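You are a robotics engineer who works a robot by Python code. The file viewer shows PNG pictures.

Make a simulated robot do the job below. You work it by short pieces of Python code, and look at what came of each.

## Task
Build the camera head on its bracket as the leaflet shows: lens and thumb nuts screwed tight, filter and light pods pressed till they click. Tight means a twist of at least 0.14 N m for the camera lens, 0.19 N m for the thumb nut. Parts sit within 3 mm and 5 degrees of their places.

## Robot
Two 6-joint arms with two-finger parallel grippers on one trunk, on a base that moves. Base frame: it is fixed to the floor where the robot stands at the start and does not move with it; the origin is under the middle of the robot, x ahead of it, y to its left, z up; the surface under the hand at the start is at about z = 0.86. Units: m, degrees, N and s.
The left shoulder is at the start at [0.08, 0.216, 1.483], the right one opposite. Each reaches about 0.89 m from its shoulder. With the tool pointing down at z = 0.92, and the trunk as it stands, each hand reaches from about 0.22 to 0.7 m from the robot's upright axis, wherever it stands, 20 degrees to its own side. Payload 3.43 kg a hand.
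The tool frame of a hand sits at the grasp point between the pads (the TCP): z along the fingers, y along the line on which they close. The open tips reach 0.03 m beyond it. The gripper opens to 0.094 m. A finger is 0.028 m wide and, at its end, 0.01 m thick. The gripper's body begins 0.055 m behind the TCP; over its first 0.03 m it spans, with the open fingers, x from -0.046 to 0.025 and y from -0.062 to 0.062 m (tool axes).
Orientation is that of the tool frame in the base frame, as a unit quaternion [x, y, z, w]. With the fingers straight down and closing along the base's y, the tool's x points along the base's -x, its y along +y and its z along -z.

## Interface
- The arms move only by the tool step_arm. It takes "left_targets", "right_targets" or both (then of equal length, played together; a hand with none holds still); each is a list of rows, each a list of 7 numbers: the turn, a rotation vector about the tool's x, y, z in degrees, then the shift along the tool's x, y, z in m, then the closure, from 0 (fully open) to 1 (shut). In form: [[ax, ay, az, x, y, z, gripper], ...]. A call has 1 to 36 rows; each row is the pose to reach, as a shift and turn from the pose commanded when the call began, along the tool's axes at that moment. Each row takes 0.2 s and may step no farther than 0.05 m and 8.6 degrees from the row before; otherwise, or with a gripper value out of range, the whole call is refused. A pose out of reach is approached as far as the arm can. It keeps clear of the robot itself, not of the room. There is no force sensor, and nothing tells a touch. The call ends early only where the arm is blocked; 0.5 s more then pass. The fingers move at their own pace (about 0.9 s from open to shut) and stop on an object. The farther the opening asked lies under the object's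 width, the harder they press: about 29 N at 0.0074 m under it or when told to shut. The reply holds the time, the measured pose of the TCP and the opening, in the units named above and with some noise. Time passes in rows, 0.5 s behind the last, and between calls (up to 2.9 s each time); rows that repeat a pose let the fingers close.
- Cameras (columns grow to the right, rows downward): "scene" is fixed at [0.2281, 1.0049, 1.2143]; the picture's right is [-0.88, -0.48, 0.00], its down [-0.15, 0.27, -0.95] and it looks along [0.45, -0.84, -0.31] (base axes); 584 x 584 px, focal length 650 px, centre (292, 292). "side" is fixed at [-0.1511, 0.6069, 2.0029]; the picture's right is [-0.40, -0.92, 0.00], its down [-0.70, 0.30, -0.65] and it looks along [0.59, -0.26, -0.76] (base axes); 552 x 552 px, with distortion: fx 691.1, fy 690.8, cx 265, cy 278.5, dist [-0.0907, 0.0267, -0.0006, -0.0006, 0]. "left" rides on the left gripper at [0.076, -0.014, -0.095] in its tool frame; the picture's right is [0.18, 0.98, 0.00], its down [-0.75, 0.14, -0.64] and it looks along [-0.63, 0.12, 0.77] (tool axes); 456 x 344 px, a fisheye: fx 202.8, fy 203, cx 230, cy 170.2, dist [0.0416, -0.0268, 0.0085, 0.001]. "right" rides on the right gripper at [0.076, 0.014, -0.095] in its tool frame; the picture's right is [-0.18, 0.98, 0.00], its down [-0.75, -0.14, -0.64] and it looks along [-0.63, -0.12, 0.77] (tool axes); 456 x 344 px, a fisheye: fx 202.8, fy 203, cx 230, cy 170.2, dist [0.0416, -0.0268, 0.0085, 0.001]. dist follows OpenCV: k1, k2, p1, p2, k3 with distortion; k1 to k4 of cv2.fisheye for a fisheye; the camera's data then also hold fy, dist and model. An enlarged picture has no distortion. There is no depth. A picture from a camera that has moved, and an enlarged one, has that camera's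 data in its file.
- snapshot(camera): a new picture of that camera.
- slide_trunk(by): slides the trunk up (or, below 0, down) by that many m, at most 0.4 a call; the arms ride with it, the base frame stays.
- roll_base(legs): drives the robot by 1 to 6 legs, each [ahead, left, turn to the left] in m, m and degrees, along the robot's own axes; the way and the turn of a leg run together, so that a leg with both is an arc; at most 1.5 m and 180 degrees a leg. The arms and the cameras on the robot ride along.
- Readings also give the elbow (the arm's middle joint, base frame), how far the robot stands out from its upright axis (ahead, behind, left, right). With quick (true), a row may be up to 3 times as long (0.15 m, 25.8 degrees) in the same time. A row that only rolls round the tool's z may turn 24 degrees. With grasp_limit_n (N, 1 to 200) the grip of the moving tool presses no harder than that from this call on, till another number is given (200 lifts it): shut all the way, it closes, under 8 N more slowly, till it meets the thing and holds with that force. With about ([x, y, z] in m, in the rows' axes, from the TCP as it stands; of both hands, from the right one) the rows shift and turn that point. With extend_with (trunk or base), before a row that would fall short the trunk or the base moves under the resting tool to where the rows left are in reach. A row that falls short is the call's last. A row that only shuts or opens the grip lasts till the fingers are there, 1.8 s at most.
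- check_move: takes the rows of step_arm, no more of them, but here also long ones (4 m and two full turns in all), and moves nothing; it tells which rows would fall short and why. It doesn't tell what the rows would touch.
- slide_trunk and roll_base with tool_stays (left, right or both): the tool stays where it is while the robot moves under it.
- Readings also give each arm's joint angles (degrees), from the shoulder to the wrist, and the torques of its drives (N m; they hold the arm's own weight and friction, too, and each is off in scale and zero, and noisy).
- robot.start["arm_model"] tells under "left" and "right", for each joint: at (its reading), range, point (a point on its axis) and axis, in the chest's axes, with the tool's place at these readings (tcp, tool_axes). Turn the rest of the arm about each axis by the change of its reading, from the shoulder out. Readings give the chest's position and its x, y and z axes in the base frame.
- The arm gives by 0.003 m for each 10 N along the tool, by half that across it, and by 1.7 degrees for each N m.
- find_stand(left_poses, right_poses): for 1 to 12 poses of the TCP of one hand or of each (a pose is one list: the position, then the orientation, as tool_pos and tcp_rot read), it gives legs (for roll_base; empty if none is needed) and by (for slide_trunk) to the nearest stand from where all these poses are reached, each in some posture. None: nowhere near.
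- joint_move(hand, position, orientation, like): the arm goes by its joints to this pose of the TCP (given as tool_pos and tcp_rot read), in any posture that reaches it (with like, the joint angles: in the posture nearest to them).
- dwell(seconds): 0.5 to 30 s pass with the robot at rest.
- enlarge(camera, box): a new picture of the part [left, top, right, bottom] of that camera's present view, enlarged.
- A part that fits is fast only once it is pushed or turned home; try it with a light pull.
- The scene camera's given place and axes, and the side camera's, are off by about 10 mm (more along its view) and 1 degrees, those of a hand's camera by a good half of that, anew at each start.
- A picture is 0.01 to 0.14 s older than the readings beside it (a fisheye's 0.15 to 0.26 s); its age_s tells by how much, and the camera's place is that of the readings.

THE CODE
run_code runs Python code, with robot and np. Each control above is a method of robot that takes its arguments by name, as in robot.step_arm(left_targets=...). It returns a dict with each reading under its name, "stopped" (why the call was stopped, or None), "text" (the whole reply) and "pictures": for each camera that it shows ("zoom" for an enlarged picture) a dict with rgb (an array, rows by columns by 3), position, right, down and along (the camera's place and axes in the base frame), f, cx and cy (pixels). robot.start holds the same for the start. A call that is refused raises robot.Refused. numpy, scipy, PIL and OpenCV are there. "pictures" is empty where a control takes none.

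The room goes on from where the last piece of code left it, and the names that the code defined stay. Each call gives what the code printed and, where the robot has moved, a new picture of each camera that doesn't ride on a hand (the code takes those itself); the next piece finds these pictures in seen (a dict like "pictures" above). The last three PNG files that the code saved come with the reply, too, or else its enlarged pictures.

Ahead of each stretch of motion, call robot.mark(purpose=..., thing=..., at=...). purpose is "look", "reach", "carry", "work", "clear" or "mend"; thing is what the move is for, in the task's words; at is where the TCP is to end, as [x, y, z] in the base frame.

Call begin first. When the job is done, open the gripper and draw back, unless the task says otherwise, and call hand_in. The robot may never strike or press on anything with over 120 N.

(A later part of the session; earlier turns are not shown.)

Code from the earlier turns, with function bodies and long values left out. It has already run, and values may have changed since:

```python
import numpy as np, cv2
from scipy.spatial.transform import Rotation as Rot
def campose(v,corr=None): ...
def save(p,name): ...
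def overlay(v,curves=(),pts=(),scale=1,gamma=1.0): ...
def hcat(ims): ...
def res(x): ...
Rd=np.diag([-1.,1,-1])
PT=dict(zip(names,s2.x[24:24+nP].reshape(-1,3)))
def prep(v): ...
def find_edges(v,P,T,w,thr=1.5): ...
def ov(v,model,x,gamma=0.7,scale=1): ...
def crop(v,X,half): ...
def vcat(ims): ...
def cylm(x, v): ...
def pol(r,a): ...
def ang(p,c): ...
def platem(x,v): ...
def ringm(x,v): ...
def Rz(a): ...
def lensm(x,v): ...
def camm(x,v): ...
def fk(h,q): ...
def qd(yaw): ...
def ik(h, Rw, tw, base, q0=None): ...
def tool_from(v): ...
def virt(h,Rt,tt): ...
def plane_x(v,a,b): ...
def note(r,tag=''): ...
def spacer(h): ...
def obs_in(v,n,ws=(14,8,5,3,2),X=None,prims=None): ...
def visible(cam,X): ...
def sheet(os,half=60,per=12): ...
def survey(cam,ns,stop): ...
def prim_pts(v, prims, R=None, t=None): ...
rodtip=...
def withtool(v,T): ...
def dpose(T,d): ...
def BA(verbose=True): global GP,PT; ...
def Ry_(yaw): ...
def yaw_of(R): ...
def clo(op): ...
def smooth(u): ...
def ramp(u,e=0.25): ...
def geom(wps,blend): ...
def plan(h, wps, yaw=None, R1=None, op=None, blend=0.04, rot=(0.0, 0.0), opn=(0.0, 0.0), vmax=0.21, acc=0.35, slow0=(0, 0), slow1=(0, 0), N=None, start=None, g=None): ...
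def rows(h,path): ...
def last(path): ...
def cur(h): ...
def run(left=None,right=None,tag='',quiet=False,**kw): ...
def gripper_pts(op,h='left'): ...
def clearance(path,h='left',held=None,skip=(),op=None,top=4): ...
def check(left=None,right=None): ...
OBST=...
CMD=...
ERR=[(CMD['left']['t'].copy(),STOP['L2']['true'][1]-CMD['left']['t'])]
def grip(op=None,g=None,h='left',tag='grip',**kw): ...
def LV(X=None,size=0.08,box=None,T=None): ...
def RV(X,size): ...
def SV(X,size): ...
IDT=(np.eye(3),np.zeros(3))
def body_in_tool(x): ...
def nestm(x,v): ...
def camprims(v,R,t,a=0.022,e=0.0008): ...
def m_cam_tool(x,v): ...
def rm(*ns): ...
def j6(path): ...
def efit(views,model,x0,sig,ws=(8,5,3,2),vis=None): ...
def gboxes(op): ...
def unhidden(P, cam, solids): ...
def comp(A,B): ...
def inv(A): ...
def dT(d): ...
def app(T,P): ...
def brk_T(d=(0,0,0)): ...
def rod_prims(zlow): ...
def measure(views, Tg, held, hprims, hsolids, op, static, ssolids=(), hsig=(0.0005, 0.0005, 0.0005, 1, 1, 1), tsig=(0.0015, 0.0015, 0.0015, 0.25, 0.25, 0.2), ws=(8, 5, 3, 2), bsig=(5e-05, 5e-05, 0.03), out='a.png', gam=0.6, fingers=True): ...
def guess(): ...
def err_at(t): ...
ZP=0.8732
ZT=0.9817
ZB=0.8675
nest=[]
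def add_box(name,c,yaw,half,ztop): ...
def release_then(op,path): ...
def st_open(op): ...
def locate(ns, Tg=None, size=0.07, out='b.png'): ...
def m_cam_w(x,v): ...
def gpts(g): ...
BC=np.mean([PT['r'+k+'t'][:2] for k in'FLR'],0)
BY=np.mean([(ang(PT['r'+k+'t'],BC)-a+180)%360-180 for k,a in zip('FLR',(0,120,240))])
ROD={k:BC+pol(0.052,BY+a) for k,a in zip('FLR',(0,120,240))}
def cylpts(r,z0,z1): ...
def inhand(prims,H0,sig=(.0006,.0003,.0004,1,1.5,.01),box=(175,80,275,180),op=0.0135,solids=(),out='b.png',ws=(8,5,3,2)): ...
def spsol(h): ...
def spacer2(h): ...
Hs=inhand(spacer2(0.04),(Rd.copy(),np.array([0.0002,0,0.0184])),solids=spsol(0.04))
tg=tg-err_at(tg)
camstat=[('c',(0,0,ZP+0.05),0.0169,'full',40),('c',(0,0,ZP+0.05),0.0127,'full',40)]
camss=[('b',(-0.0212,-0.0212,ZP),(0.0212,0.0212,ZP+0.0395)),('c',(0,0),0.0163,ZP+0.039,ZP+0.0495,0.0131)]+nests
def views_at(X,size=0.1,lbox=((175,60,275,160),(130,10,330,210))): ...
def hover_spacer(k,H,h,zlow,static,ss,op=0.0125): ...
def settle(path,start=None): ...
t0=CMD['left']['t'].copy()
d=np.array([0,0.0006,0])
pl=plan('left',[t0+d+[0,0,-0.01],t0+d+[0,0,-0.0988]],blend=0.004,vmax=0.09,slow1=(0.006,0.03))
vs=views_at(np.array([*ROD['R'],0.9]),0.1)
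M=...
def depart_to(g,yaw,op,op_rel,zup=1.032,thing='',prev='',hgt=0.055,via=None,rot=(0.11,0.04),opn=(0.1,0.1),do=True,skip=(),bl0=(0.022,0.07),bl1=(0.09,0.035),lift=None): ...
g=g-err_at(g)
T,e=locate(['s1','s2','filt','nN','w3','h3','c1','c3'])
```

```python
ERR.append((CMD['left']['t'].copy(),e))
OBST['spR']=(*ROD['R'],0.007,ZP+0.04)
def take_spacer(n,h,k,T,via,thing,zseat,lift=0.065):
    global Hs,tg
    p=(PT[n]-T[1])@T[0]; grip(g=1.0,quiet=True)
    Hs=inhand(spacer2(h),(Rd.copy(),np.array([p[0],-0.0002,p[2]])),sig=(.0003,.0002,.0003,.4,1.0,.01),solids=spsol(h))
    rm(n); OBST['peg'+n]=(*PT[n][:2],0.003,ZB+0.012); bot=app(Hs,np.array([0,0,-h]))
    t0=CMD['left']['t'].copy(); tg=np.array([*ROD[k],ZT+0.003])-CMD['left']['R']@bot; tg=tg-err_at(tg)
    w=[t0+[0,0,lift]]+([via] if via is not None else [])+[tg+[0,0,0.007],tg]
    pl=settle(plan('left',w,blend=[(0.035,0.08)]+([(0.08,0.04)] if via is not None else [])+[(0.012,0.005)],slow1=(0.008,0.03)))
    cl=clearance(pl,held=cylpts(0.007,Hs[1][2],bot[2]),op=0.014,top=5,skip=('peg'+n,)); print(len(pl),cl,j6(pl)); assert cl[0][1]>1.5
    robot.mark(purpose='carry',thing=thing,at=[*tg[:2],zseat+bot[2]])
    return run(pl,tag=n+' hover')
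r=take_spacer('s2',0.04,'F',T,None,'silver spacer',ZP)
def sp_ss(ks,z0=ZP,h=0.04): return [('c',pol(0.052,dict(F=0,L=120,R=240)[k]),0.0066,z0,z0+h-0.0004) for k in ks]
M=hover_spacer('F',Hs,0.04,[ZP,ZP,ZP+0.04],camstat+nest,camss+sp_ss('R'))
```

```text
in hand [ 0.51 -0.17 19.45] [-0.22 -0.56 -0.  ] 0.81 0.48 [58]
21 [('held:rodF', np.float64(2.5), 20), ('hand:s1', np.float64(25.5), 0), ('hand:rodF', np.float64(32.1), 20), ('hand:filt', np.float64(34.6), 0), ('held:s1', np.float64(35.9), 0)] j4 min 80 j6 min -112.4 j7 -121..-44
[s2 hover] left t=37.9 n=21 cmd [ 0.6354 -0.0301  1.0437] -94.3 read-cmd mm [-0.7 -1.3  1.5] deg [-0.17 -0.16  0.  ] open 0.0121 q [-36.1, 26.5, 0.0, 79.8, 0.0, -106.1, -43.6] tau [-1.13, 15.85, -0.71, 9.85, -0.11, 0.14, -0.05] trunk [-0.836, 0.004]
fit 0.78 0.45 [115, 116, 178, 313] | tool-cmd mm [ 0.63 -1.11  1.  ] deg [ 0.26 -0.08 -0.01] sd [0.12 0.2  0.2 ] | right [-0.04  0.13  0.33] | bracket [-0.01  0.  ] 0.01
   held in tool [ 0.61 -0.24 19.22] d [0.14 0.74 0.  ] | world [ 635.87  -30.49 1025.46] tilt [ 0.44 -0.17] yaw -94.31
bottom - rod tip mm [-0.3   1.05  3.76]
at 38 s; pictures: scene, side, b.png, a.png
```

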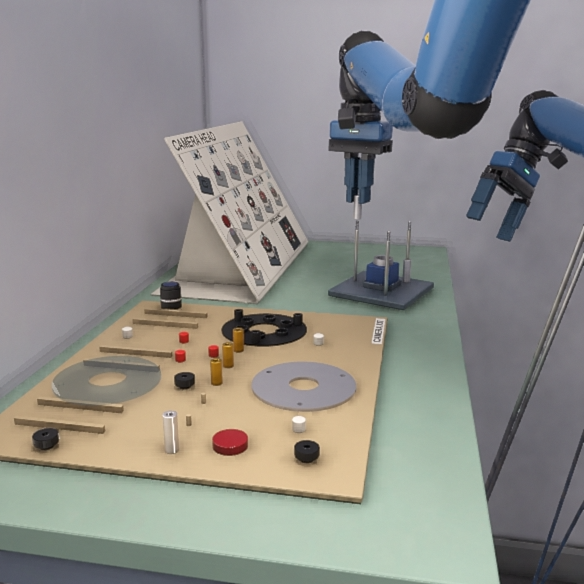

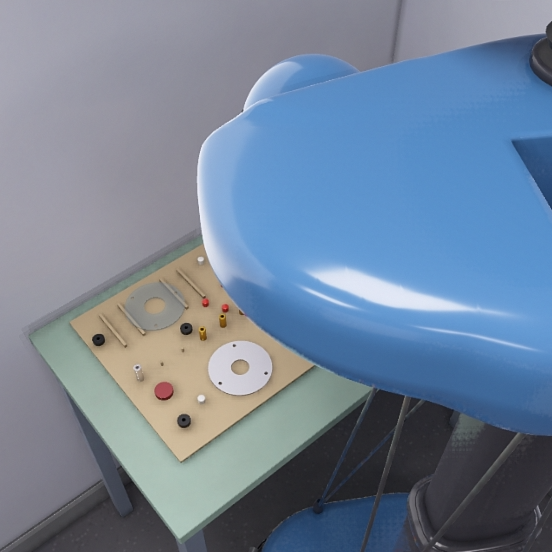

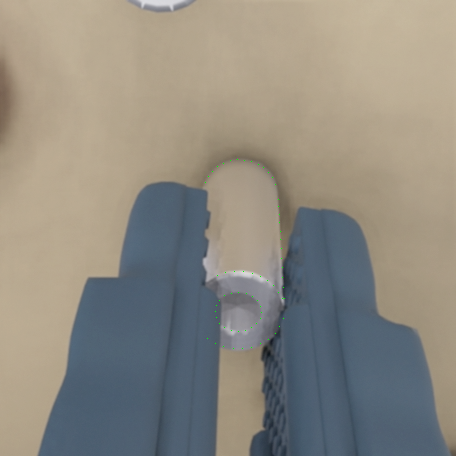

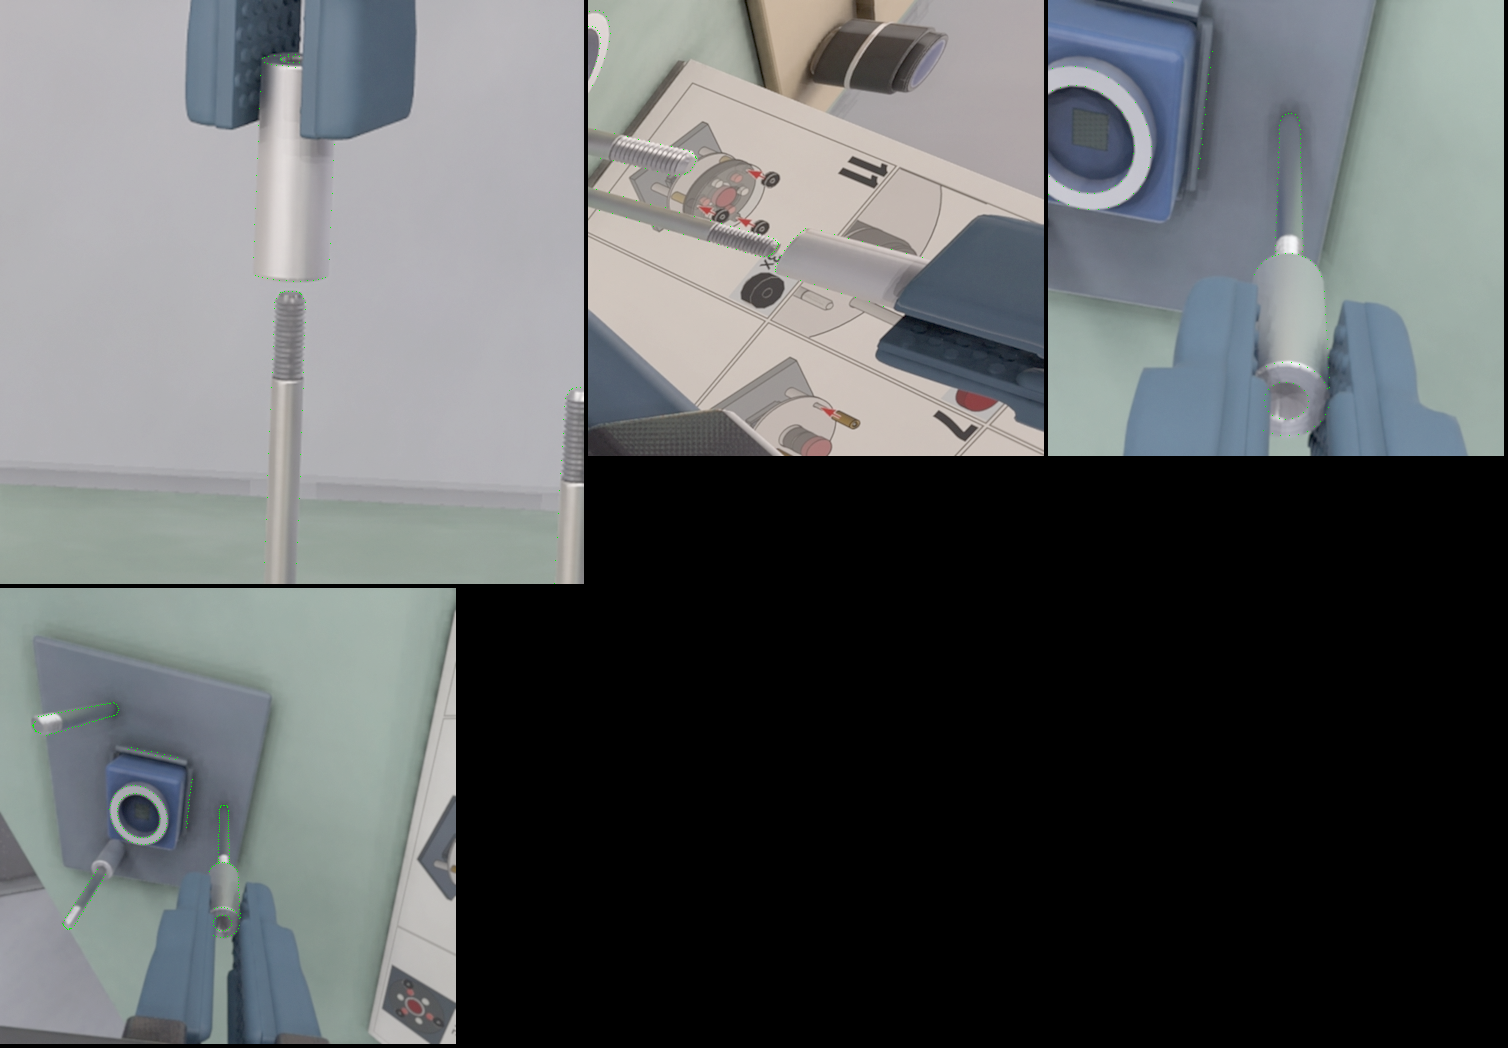

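```python
X=np.array([*ROD['F'],ZT+0.005]); vR=RV(X,0.05); vS=SV(X,0.07)
def lat_fit(v,prims,X):
    R_,t_=campose(v); d=(X-t_)/np.linalg.norm(X-t_); e1=np.cross(d,[0,0,1]); e1/=np.linalg.norm(e1)
    m=lambda x,v: prim_pts(v,prims,None,X+x[0]*e1+[0,0,x[1]]); x,q=efit([v],m,[0,0],[.001,.001],ws=(8,5,3,2)); return x,e1,m(x,v)[0],q['inl']
ims=[]
for v in(vR,vS):
    a,e1,Pa,qa=lat_fit(v,rodtip,np.array([*ROD['F'],ZT]))
    b,_,Pb,qb=lat_fit(v,[('c',(0,0,0.0002),0.0069,'near',28),('s',(0,0),0.007,0.002,0.02,12)],np.array([*ROD['F'],ZT+0.0037]))
    print(v['cam'],'e1',e1.round(2),'rod',a*1000,'spacer',b*1000,'diff',(b-a)[0]*1000,qa,qb,'joint fit says',M['off']@e1*1000); ims.append(overlay(v,[Pa,Pb],scale=1.5 if v is vR else 1))
save(hcat(ims),'a.png')
```

```text
right e1 [ 0.55 -0.83  0.  ] rod [-0.20693629  0.9847445 ] spacer [-0.05983716 -0.25077018] diff 0.14709913128458804 0.93 0.89 joint fit says -1.0413191357048983
scene e1 [-0.93 -0.36  0.  ] rod [0.01052549 0.06223168] spacer [-0.04497102 -0.32394531] diff -0.05549651146874251 0.85 1.0 joint fit says -0.10038802228377318
at 38 s; pictures: a.png
```

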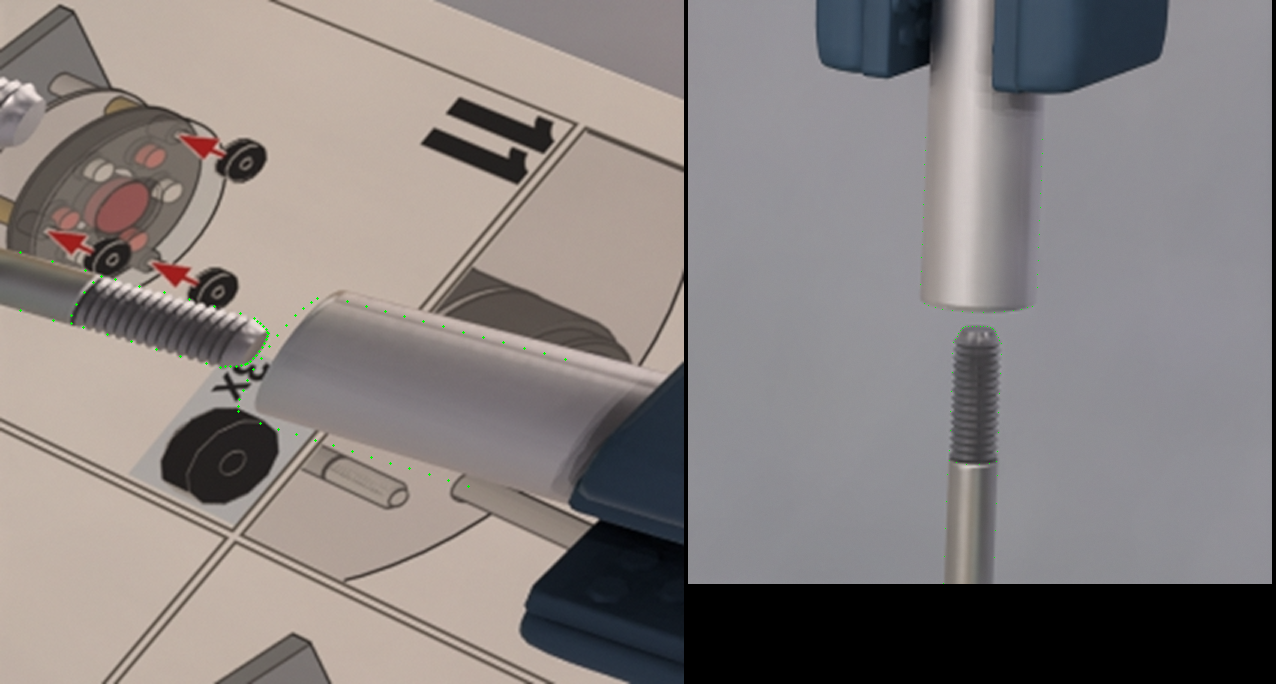

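```python
ERR.append((CMD['left']['t'].copy(),M['e']))
def slide_on(M,zseat,gain=0.85,extra=0.0,vmax=0.09,tag='down',dyaw=0):
    t0=CMD['left']['t'].copy(); d=np.array([*(-gain*M['off'][:2]),0]); dz=(ZT+M['off'][2])-zseat+extra
    pl=plan('left',[t0+d+[0,0,-0.0012],t0+d+[0,0,-dz]],yaw=CMD['left']['yaw']+dyaw,rot=(0,dz-0.001),blend=0.0008,vmax=vmax,slow0=(0.009,0.011),slow1=(0.005,0.03),acc=0.2)
    return run(pl,tag=tag)
r=slide_on(M,ZP)
vs=views_at(np.array([*ROD['F'],0.9]),0.1)
M=measure(vs,guess(),M['H'],spacer2(0.04),spsol(0.04),0.0125,rod_prims([ZP+0.04,ZP,ZP+0.04])+camstat+nest,camss+sp_ss('R'),hsig=(.0004,.0003,.0006,.7,1.5,.01))
print('bottom',((app(M['W'],np.array([0,0,-0.04]))-[*ROD['F'],ZP])*1000).round(2))
```

```text
[down] left t=40.5 n=12 cmd [ 0.6357 -0.031   0.9314] -94.3 read-cmd mm [-0.9 -1.3  0.7] deg [-0.08 -0.08  0.  ] open 0.012 q [-36.2, 26.8, 0.0, 58.9, 0.0, -85.6, -43.5] tau [-0.43, 15.72, -0.68, 10.31, -0.05, 0.0, -0.09] trunk [-0.836, 0.004]
fit 0.78 0.53 [150, 137, 71, 153] | tool-cmd mm [ 0.13 -0.68  1.14] deg [ 0.05 -0.2  -0.13] sd [0.08 0.22 0.28] | right [0.12 0.18 0.33] | bracket [-0.04  0.01] -0.01
   held in tool [ 0.94 -0.3  18.87] d [ 0.13 -0.18 -0.  ] | world [635.63 -30.68 913.69] tilt [ 0.05 -0.14] yaw -94.43
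bottom [-0.57  0.58  0.49]
at 40 s; pictures: scene, side, a.png
```

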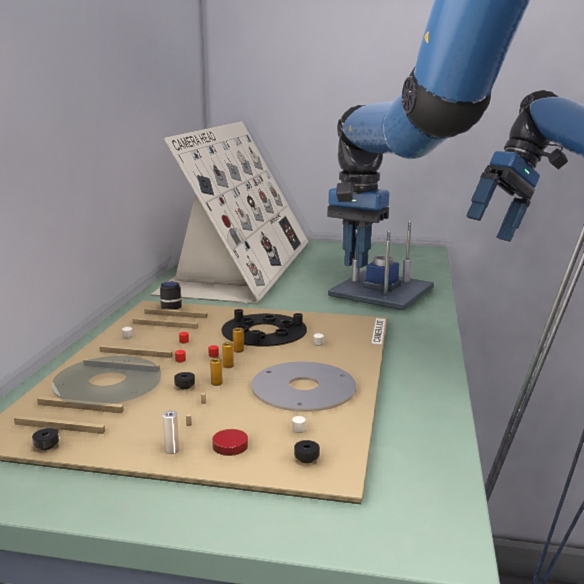

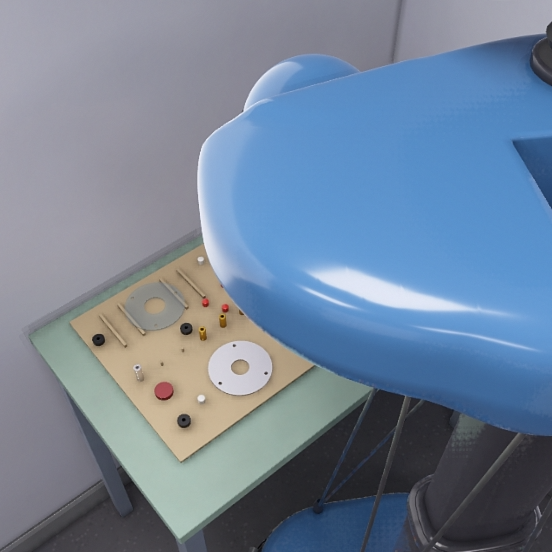

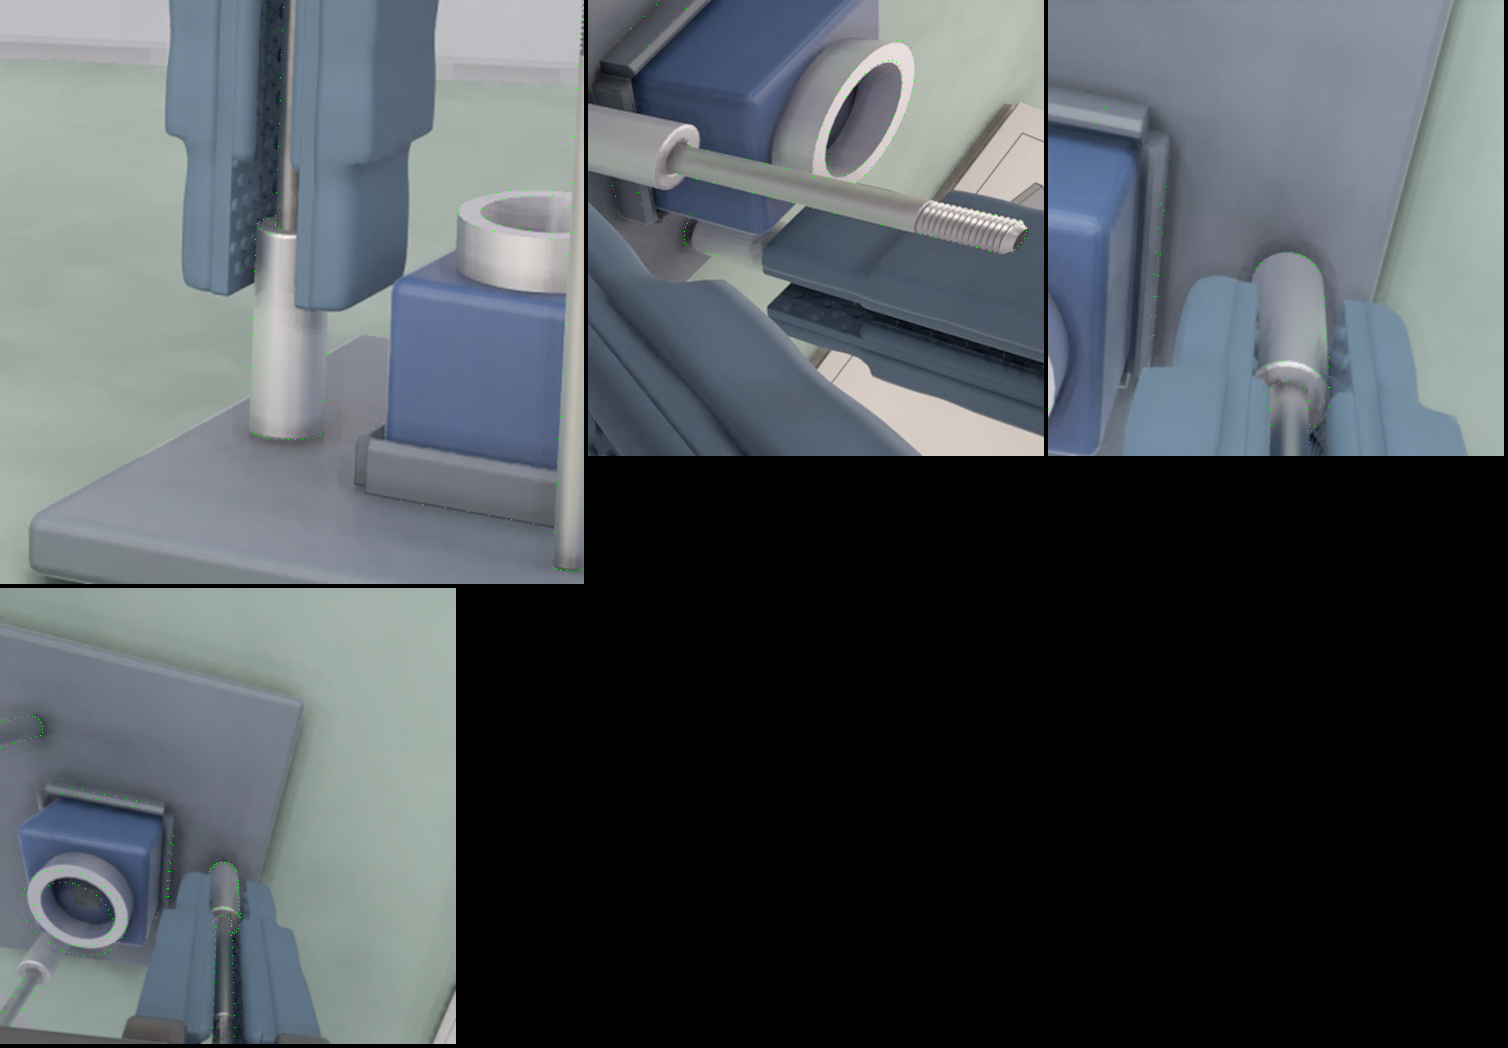

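```python
OBST['spF']=(*ROD['F'],0.007,ZP+0.04)
g=np.array([*PT['s1'][:2],0.9072-0.011+0.03]); g=g-err_at(g)
r=depart_to(g,-94.3,0.025,0.025,thing='silver spacer',prev='silver spacer')
T,e=locate(['s1','filt','nN','w3','nL','c1','c3'],out='c.png'); p=(PT['s1']-T[1])@T[0]; print('s1 in tool',(p*1000).round(2))
ERR.append((CMD['left']['t'].copy(),e))
assert abs(p[0])<0.002 and abs(p[1])<0.0015
r=take_spacer('s1',0.04,'L',T,(0.60,0.10,1.035),'silver spacer',ZP)
M=hover_spacer('L',Hs,0.04,[ZP+0.04,ZP,ZP+0.04],camstat+nest,camss+sp_ss('RF'))
```

```text
24 [('hand:spF', np.float64(5.0), 0), ('hand:s1', np.float64(5.1), 20), ('hand:cb8', np.float64(5.5), 0), ('hand:cb7', np.float64(5.5), 0), ('hand:cb6', np.float64(5.5), 0)] j4 min 61 j6 min -110.0 j7 -129..-43
[to silver spacer] left t=46.3 n=24 cmd [0.5926 0.5593 0.9255] -94.3 read-cmd mm [-0.3 -1.4  0.4] deg [-0.09 -0.24  0.  ] open 0.025 q [49.6, -2.5, 0.0, 97.4, 0.2, -94.8, -129.3] tau [-1.03, 7.49, -0.52, 10.29, -0.13, 0.12, -0.04] trunk [-0.836, 0.004]
locate: tool-cmd mm [-0.54  0.16  0.82] deg [-0.13 -0.16 -0.09] res [('s1', 0.11, 0.8), ('filt', 0.2, 0.97), ('nN', 0.04, 0.86), ('w3', 0.12, 0.95), ('nL', 0.18, 0.61), ('c1', 0.04, 1.0), ('c3', 2.91, 1.0)]
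s1 in tool [-0.72 -0.01 19.04]
in hand [-0.56 -0.24 19.11] [ 0.19 -0.39  0.  ] 0.88 0.51 [56]
21 [('held:rodL', np.float64(2.3), 20), ('hand:filt', np.float64(27.4), 0), ('hand:rodL', np.float64(31.6), 20), ('held:filt', np.float64(33.2), 0), ('hand:pegs2', np.float64(35.3), 0)] j4 min 99 j6 min -113.7 j7 -129..-40
[s1 hover] left t=51.4 n=21 cmd [0.5615 0.0215 1.0432] -94.3 read-cmd mm [-0.  -2.  -0.6] deg [-0.09 -0.24  0.  ] open 0.0123 q [-39.4, 12.9, 0.0, 99.9, 0.0, -112.6, -40.3] tau [-0.56, 11.25, -0.43, 10.47, -0.13, 0.03, -0.09] trunk [-0.836, 0.004]
fit 0.81 0.45 [258, 189, 139, 193] | tool-cmd mm [ 1.08 -1.73  0.95] deg [ 0.3  -0.25  0.  ] sd [0.14 0.32 0.25] | right [0.04 0.04 0.2 ] | bracket [-0.01  0.02] 0.01
   held in tool [-0.42 -0.26 19.16] d [0.36 0.7  0.  ] | world [ 562.4    19.51 1024.94] tilt [0.65 0.27] yaw -94.29
bottom - rod tip mm [0.32 0.44 3.24]
at 51 s; pictures: scene, side, c.png, b.png, a.png
```

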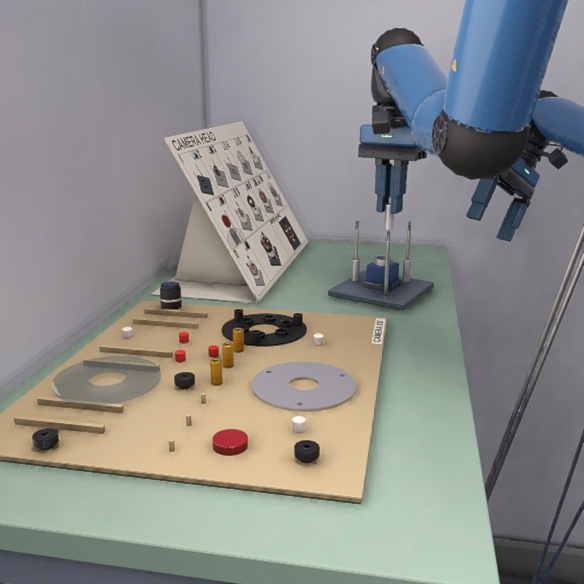

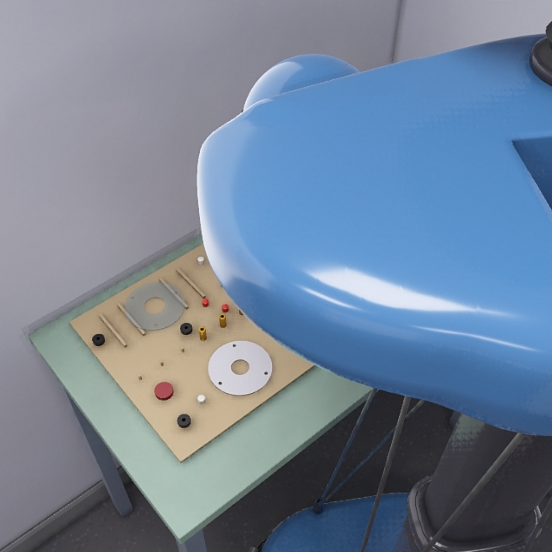

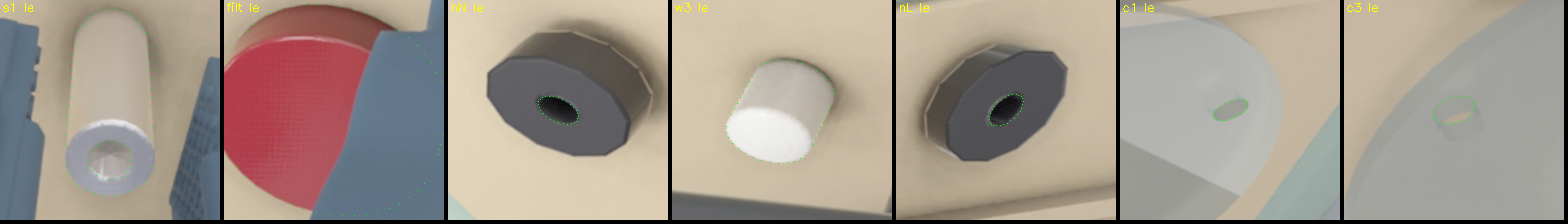

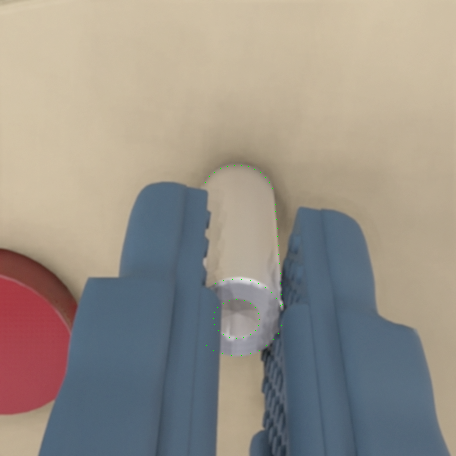

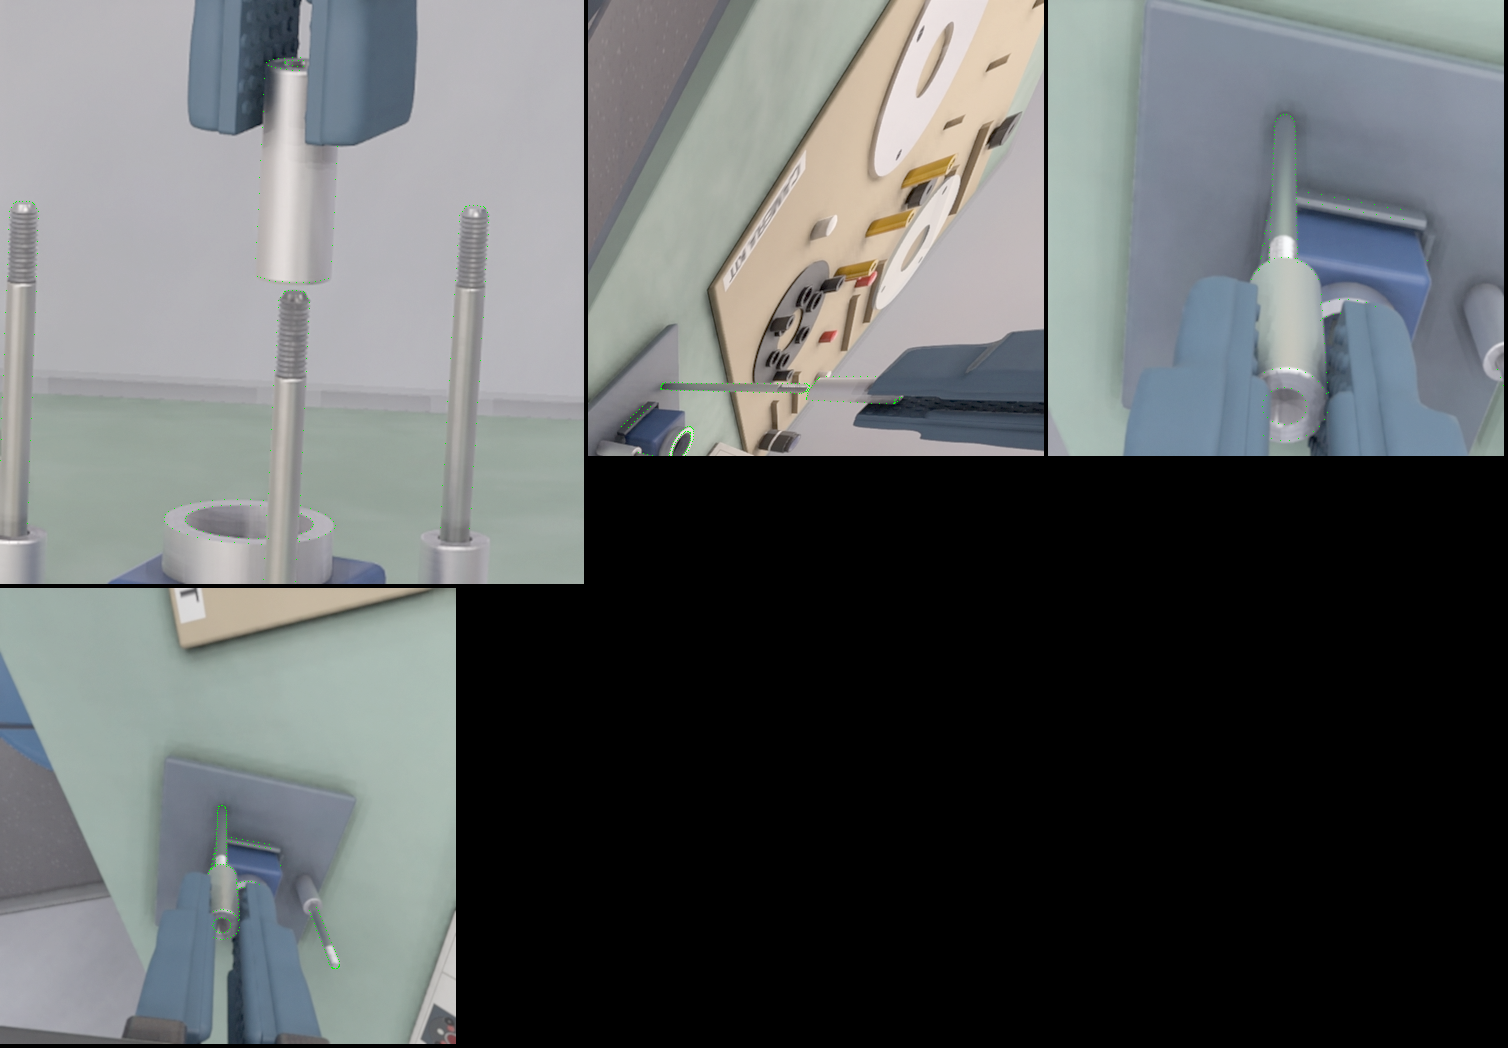

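```python
ERR.append((CMD['left']['t'].copy(),M['e']*[1,0.8,1]))
r=slide_on(M,ZP,gain=0.6)
vs=views_at(np.array([*ROD['L'],0.9]),0.1)
M=measure(vs,guess(),M['H'],spacer2(0.04),spsol(0.04),0.0125,rod_prims([ZP+0.04]*3)+camstat+nest,camss+sp_ss('RF'),hsig=(.0004,.0003,.0006,.7,1.5,.01))
b=app(M['W'],np.array([0,0,-0.04]))-[*ROD['L'],ZP]; print('bottom',(b*1000).round(2))
OBST['spL']=(*ROD['L'],0.007,ZP+0.04); ZB=0.8673
PC=np.mean([PT[n] for n in('h1','h2','h3')],0); PY=np.mean([(ang(PT[n],PC)-a+180)%360-180 for n,a in(('h1',0),('h3',120),('h2',240))]); print(PC,PT['hc'],PY)
gp=np.array([*(PC[:2]+pol(0.0364,PY+180)),ZB+0.0003+0.03]); g=gp-err_at(gp); print(g,err_at(gp))
pl=depart_to(g,PY-90,0.063,0.025,do=False,skip=('plate',),hgt=0.05)
```

```text
[down] left t=54.2 n=12 cmd [0.5613 0.0213 0.9314] -94.3 read-cmd mm [-0.2 -2.   1.2] deg [-0.09 -0.24  0.  ] open 0.0122 q [-39.5, 11.0, 0.0, 82.3, 0.0, -93.1, -40.2] tau [-0.57, 11.21, -0.54, 9.3, -0.14, 0.53, -0.06] trunk [-0.836, 0.004]
fit 0.9 0.32 [109, 92, 50, 75] | tool-cmd mm [ 0.9 -1.4  1.3] deg [-0.05 -0.03 -0.07] sd [0.1  0.29 0.39] | right [ 0.35 -0.23  0.15] | bracket [ 0.   -0.01] 0.01
   held in tool [-0.22 -0.31 19.04] d [-0.28 -0.5  -0.  ] | world [561.94  19.66 913.66] tilt [-0.22  0.24] yaw -94.37
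bottom [-0.13 -0.02  0.46]
[0.53903181 0.37322311 0.87127157] [0.53896361 0.373138   0.8712637 ] -8.627038121082782
[0.50333878 0.37916649 0.89697398] [-0.00029513 -0.00048331  0.00062602]
19 [('hand:spL', np.float64(4.8), 0), ('hand:rodL', np.float64(6.8), 0), ('hand:cb2', np.float64(9.3), 0), ('hand:cb5', np.float64(9.7), 0), ('hand:camring', np.float64(15.8), 0)] j4 min 84 j6 min -110.5 j7 -103..-40
at 54 s; pictures: scene, side, a.png
```

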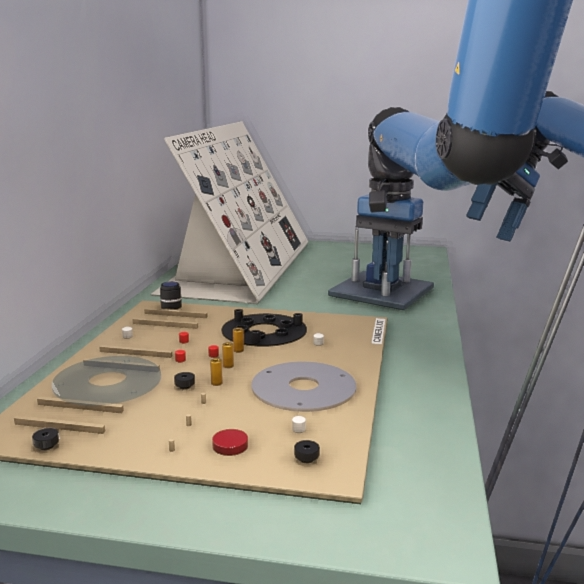

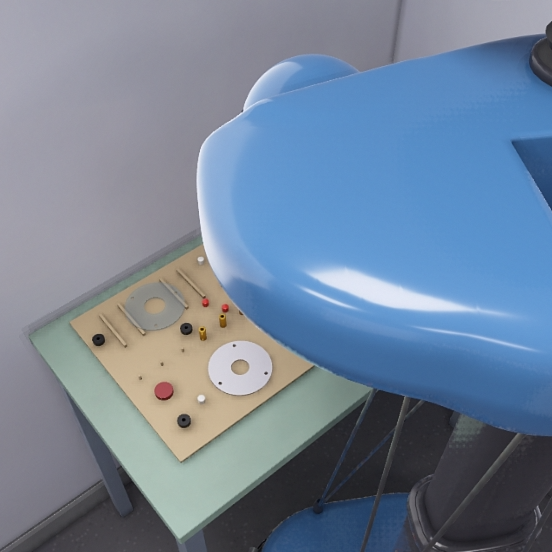

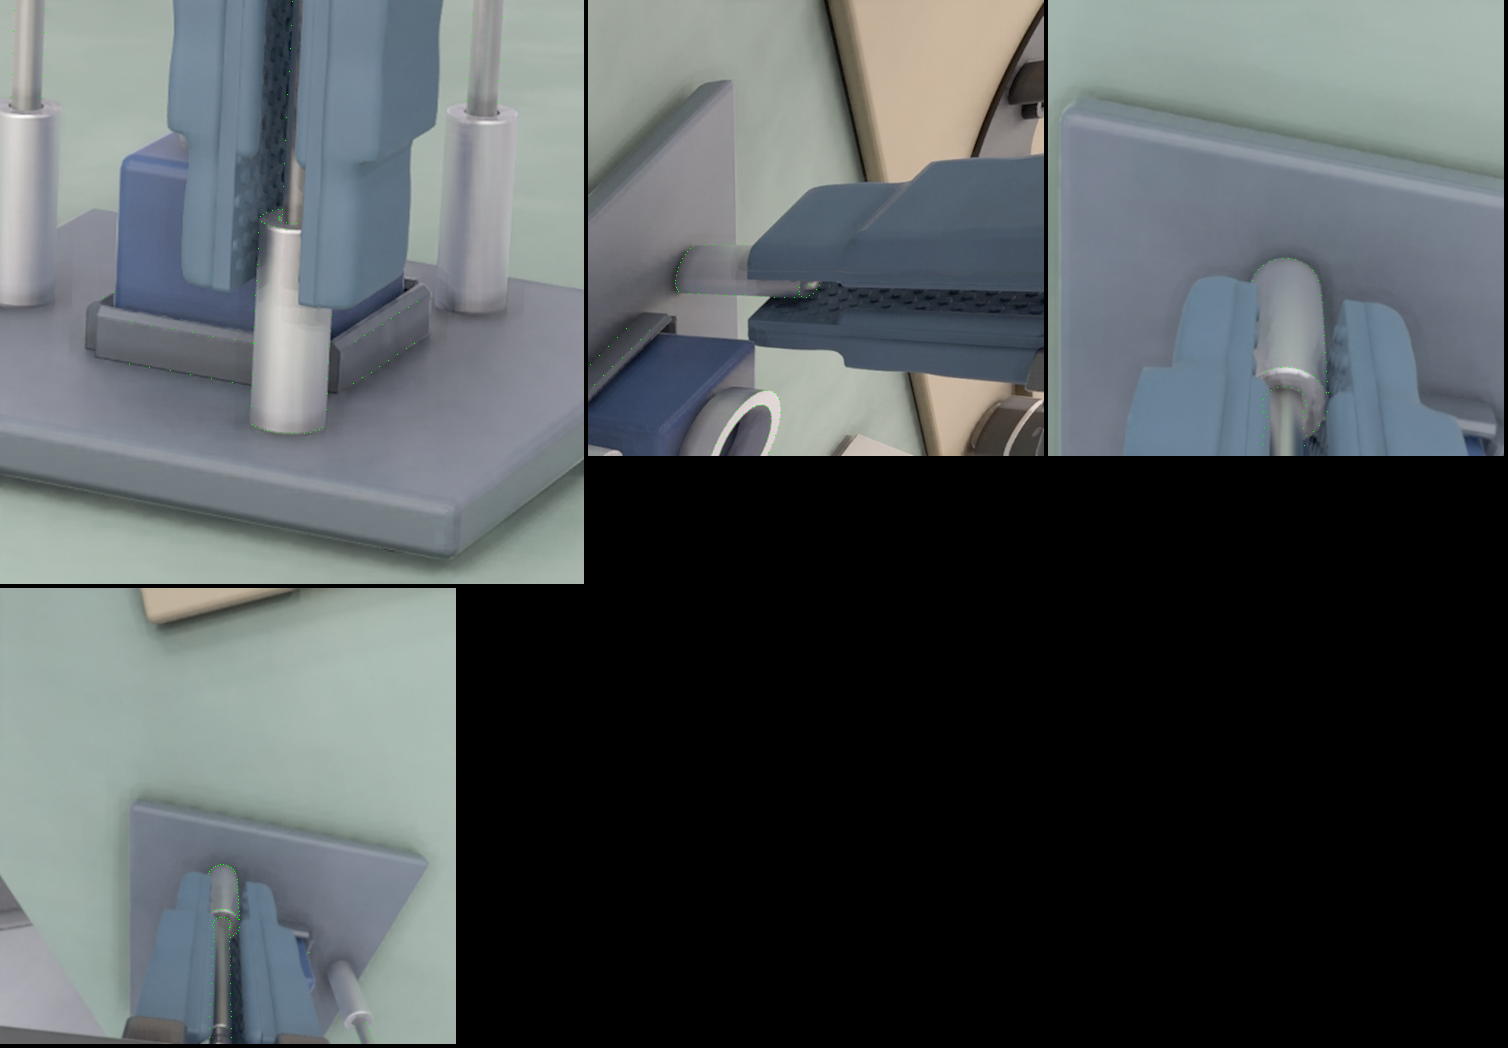

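```python
r=depart_to(g,PY-90,0.063,0.025,skip=('plate',),hgt=0.05,thing='white plate',prev='silver spacer')
T,e=locate(['h1','h3','w3','filt','nN','b1'],out='c.png'); p=(PC-T[1])@T[0]; print('plate centre in tool',(p*1000).round(2),'tips over board',(T[1][2]-0.03-ZB)*1000)
vS=SV(np.array([*gp[:2],0.88]),0.11); vL=LV(box=[150,60,330,200]); save(hcat([vS,vL]),'a.png')
```

```text
19 [('hand:spL', np.float64(4.8), 0), ('hand:rodL', np.float64(6.8), 0), ('hand:cb2', np.float64(9.3), 0), ('hand:cb5', np.float64(9.7), 0), ('hand:camring', np.float64(15.8), 0)] j4 min 84 j6 min -110.5 j7 -103..-40
[to white plate] left t=59.0 n=19 cmd [0.5033 0.3792 0.897 ] -98.6 read-cmd mm [-1.6 -0.5  1.5] deg [0.   0.   0.28] open 0.0623 q [19.0, -25.7, 0.0, 111.8, 0.1, -86.2, -102.7] tau [-0.07, 0.96, -0.49, 10.25, -0.15, 0.0, -0.14] trunk [-0.836, 0.004]
locate: tool-cmd mm [-0.32 -0.75  1.01] deg [-0.37 -0.14  0.28] res [('h1', 0.05, 1.0), ('h3', 0.02, 1.0), ('w3', 0.38, 1.0), ('filt', 1.65, 0), ('nN', 1.55, 0), ('b1', 0.37, 0.69)]
plate centre in tool [ 0.25 36.3  26.84] tips over board 0.6866975941416387
at 59 s; pictures: scene, side, c.png, a.png
```

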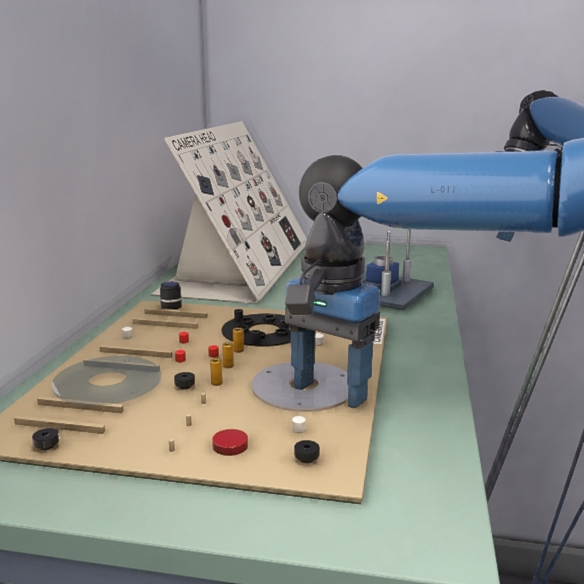

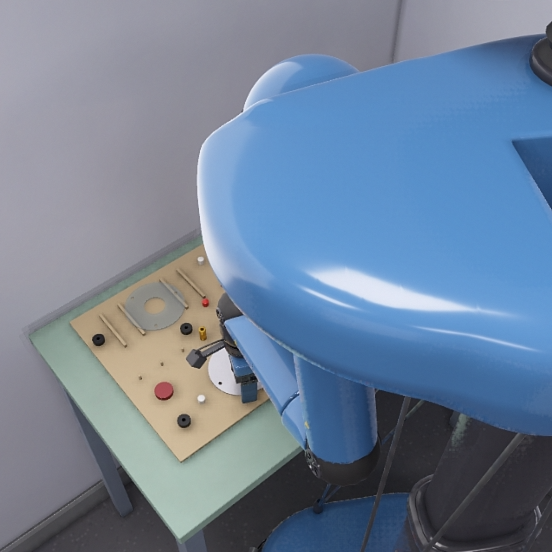

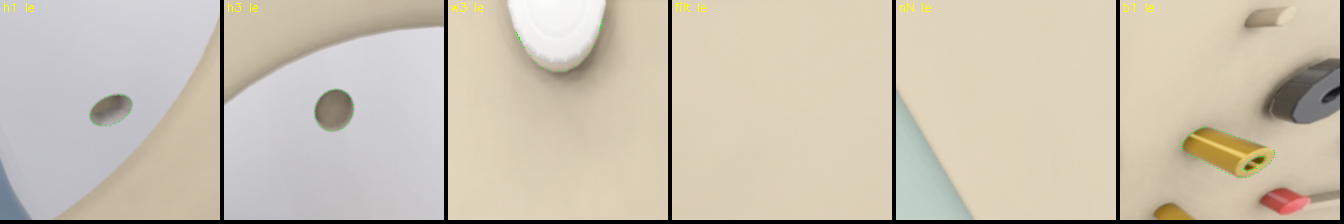

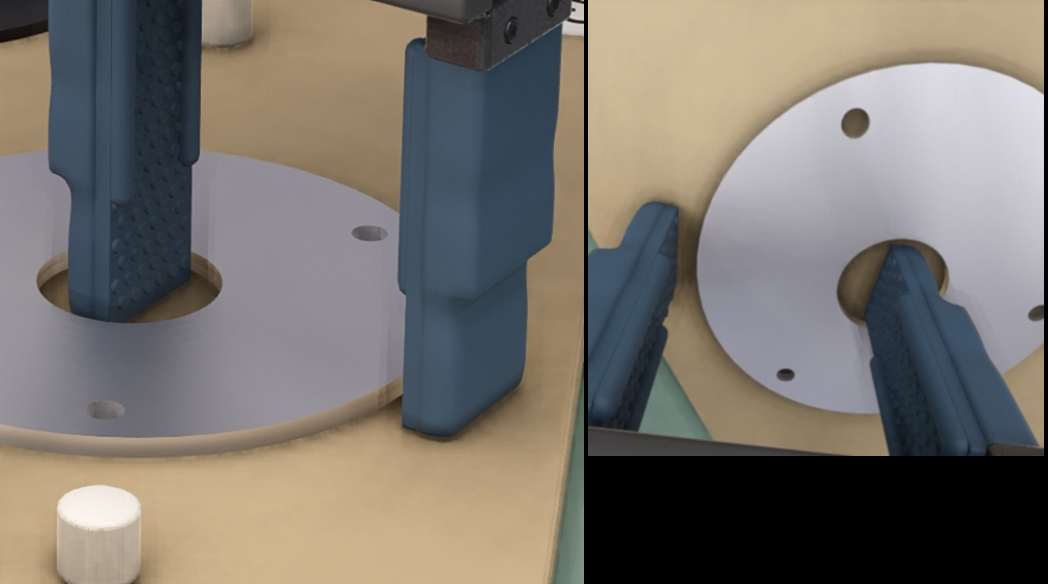

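```python
ERR.append((CMD['left']['t'].copy(),e))
R,t,y,g0=cur('left'); t1=t+[0,0,-0.0007]
r=run([(R,t1,y,clo(0.058)),(R,t1,y,1.0)],tag='grip plate')
def plate_prims(rin=0.0176,th=0.004,rh=0.0034):
    pr=[('c',(0,0,0),0.062,'full',90),('c',(0,0,-th),0.062,'near',60),('c',(0,0,0),rin,'full',48)]
    for k in range(3): pr.append(('c',(*pol(0.052,120*k),0),rh,'full',24))
    return pr
plsol=[('c',(0,0),0.0612,-0.0036,-0.0004,0.0183)]
# plate x axis (toward the far hole) lies along the tool's +y
Hp0=(Rd@Rz(90),np.array([0.0002,0.0363,0.0261])); print(Hp0[0].round(2))
def inhand2(prims,H0,boxes,op,solids,sig,out='b.png',ws=(10,6,3,2)):
    vs=[LV(box=list(b),T=IDT) for b in boxes]
    def H(x): return Rot.from_rotvec(np.radians(x[3:6])).as_matrix()@H0[0],H0[1]+x[:3]
    m=lambda x,v: prim_pts(v,prims,*H(x))
    vis=lambda x,v: unhidden(m(x,v)[0],campose(v)[1],[('g',IDT,op)]+[(s[0],H(x),*s[1:]) for s in solids])
    x,q=efit(vs,m,np.zeros(6),sig,ws=ws,vis=vis); print('in hand',(H(x)[1]*1000).round(2),x[3:].round(2),q['inl'],q['med'],q['n'],'sd',(q['sd']*[1000,1000,1000,1,1,1]).round(2))
    if out: save(hcat([overlay(v,[m(x,v)[0][v['_vis']]],gamma=0.7) for v in vs]),out)
    return H(x)
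PB=((180,40,360,220),(205,50,285,130),(290,105,370,185))
Hp=inhand2(plate_prims(),Hp0,PB,r['left_opening'],plsol,(.001,.001,.001,1,1,1))
save(SV(np.array([*gp[:2],0.88]),0.11),'a.png')
```

```text
[grip plate] left t=64.8 n=2 cmd [0.5033 0.3792 0.8963] -98.6 read-cmd mm [-1.3 -0.6  2.1] deg [0.   0.   0.28] open 0.0493 q [18.9, -25.6, 0.0, 111.7, 0.1, -86.1, -102.6] tau [-0.92, -0.08, -0.61, 10.29, -0.16, 0.49, -0.01] trunk [-0.836, 0.004]
[[-0.  1.  0.]
 [ 1.  0.  0.]
 [ 0.  0. -1.]]
in hand [ 0.31 36.56 26.56] [ 0.01 -0.22  0.26] 0.92 0.21 [195, 51, 56] sd [0.04 0.05 0.11 0.1  0.12 0.05]
at 69 s; pictures: scene, side, b.png, a.png
```

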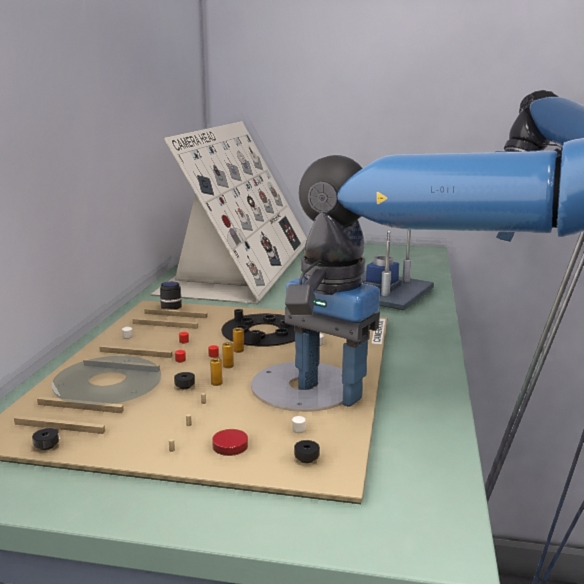

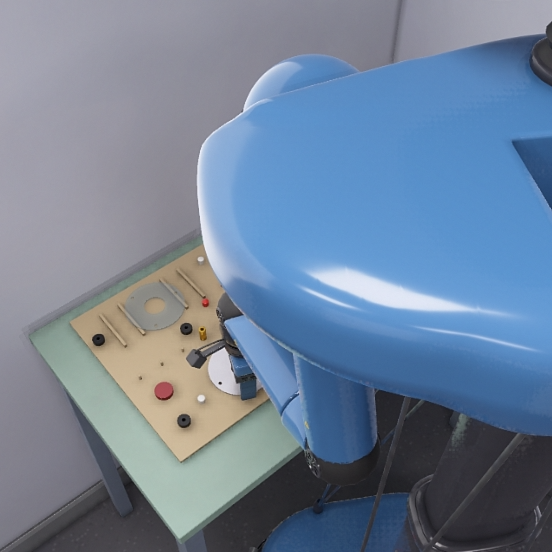

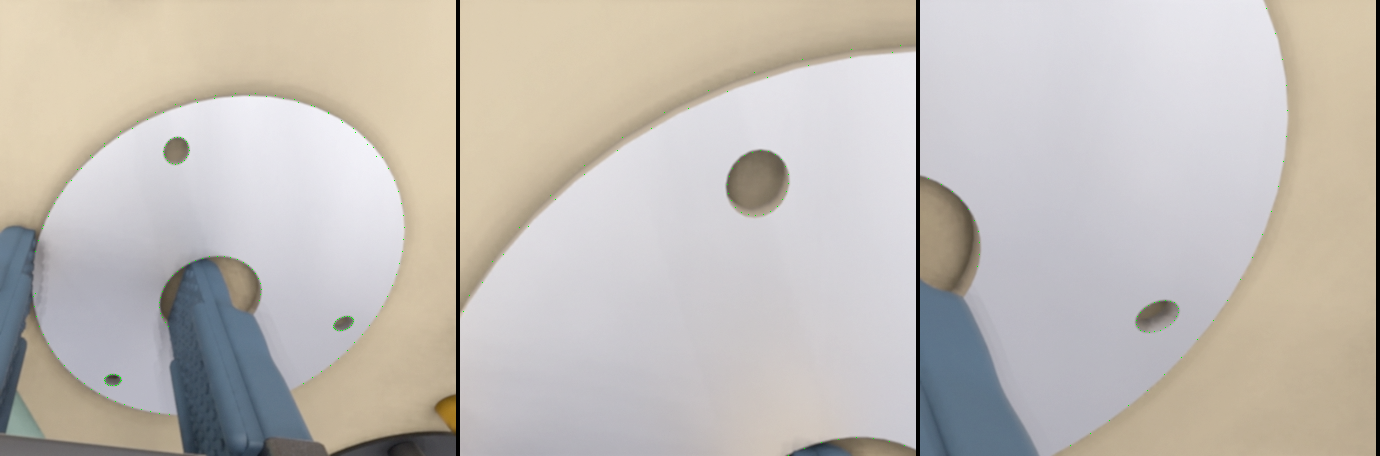

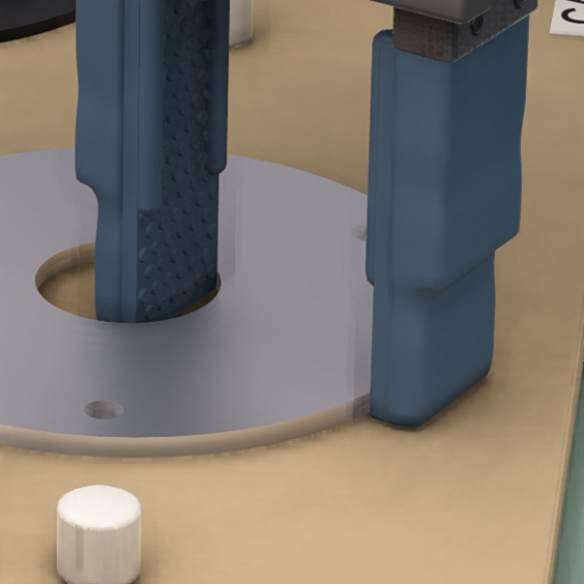

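```python
tgp=np.array([*(BC+pol(0.0365,BY+180)),ZP+0.05+0.002+0.03])
robot.mark(purpose='carry',thing='white plate',at=tgp.tolist())
t0=CMD['left']['t'].copy()
r=run(plan('left',[t0+[0,0,0.022]],vmax=0.05,acc=0.15),tag='lift plate')
Hp=inhand2(plate_prims(),Hp,PB,r['left_opening'],plsol,(.001,.001,.001,1,1,1))
save(SV(np.array([*PC[:2],0.895]),0.16),'a.png')
```

```text
[lift plate] left t=70.4 n=4 cmd [0.5033 0.3792 0.9183] -98.6 read-cmd mm [ 0.5 -1.6  0. ] deg [0.01 0.16 0.28] open 0.0493 q [18.7, -26.1, 0.0, 115.8, 0.0, -89.8, -102.5] tau [-1.47, 1.09, -0.57, 10.92, -0.1, -0.01, -0.04] trunk [-0.836, 0.004]
in hand [ 0.29 36.58 26.61] [-0.02  0.01 -0.01] 0.91 0.24 [186, 48, 53] sd [0.04 0.05 0.1  0.1  0.12 0.07]
at 74 s; pictures: scene, side, b.png, a.png
```

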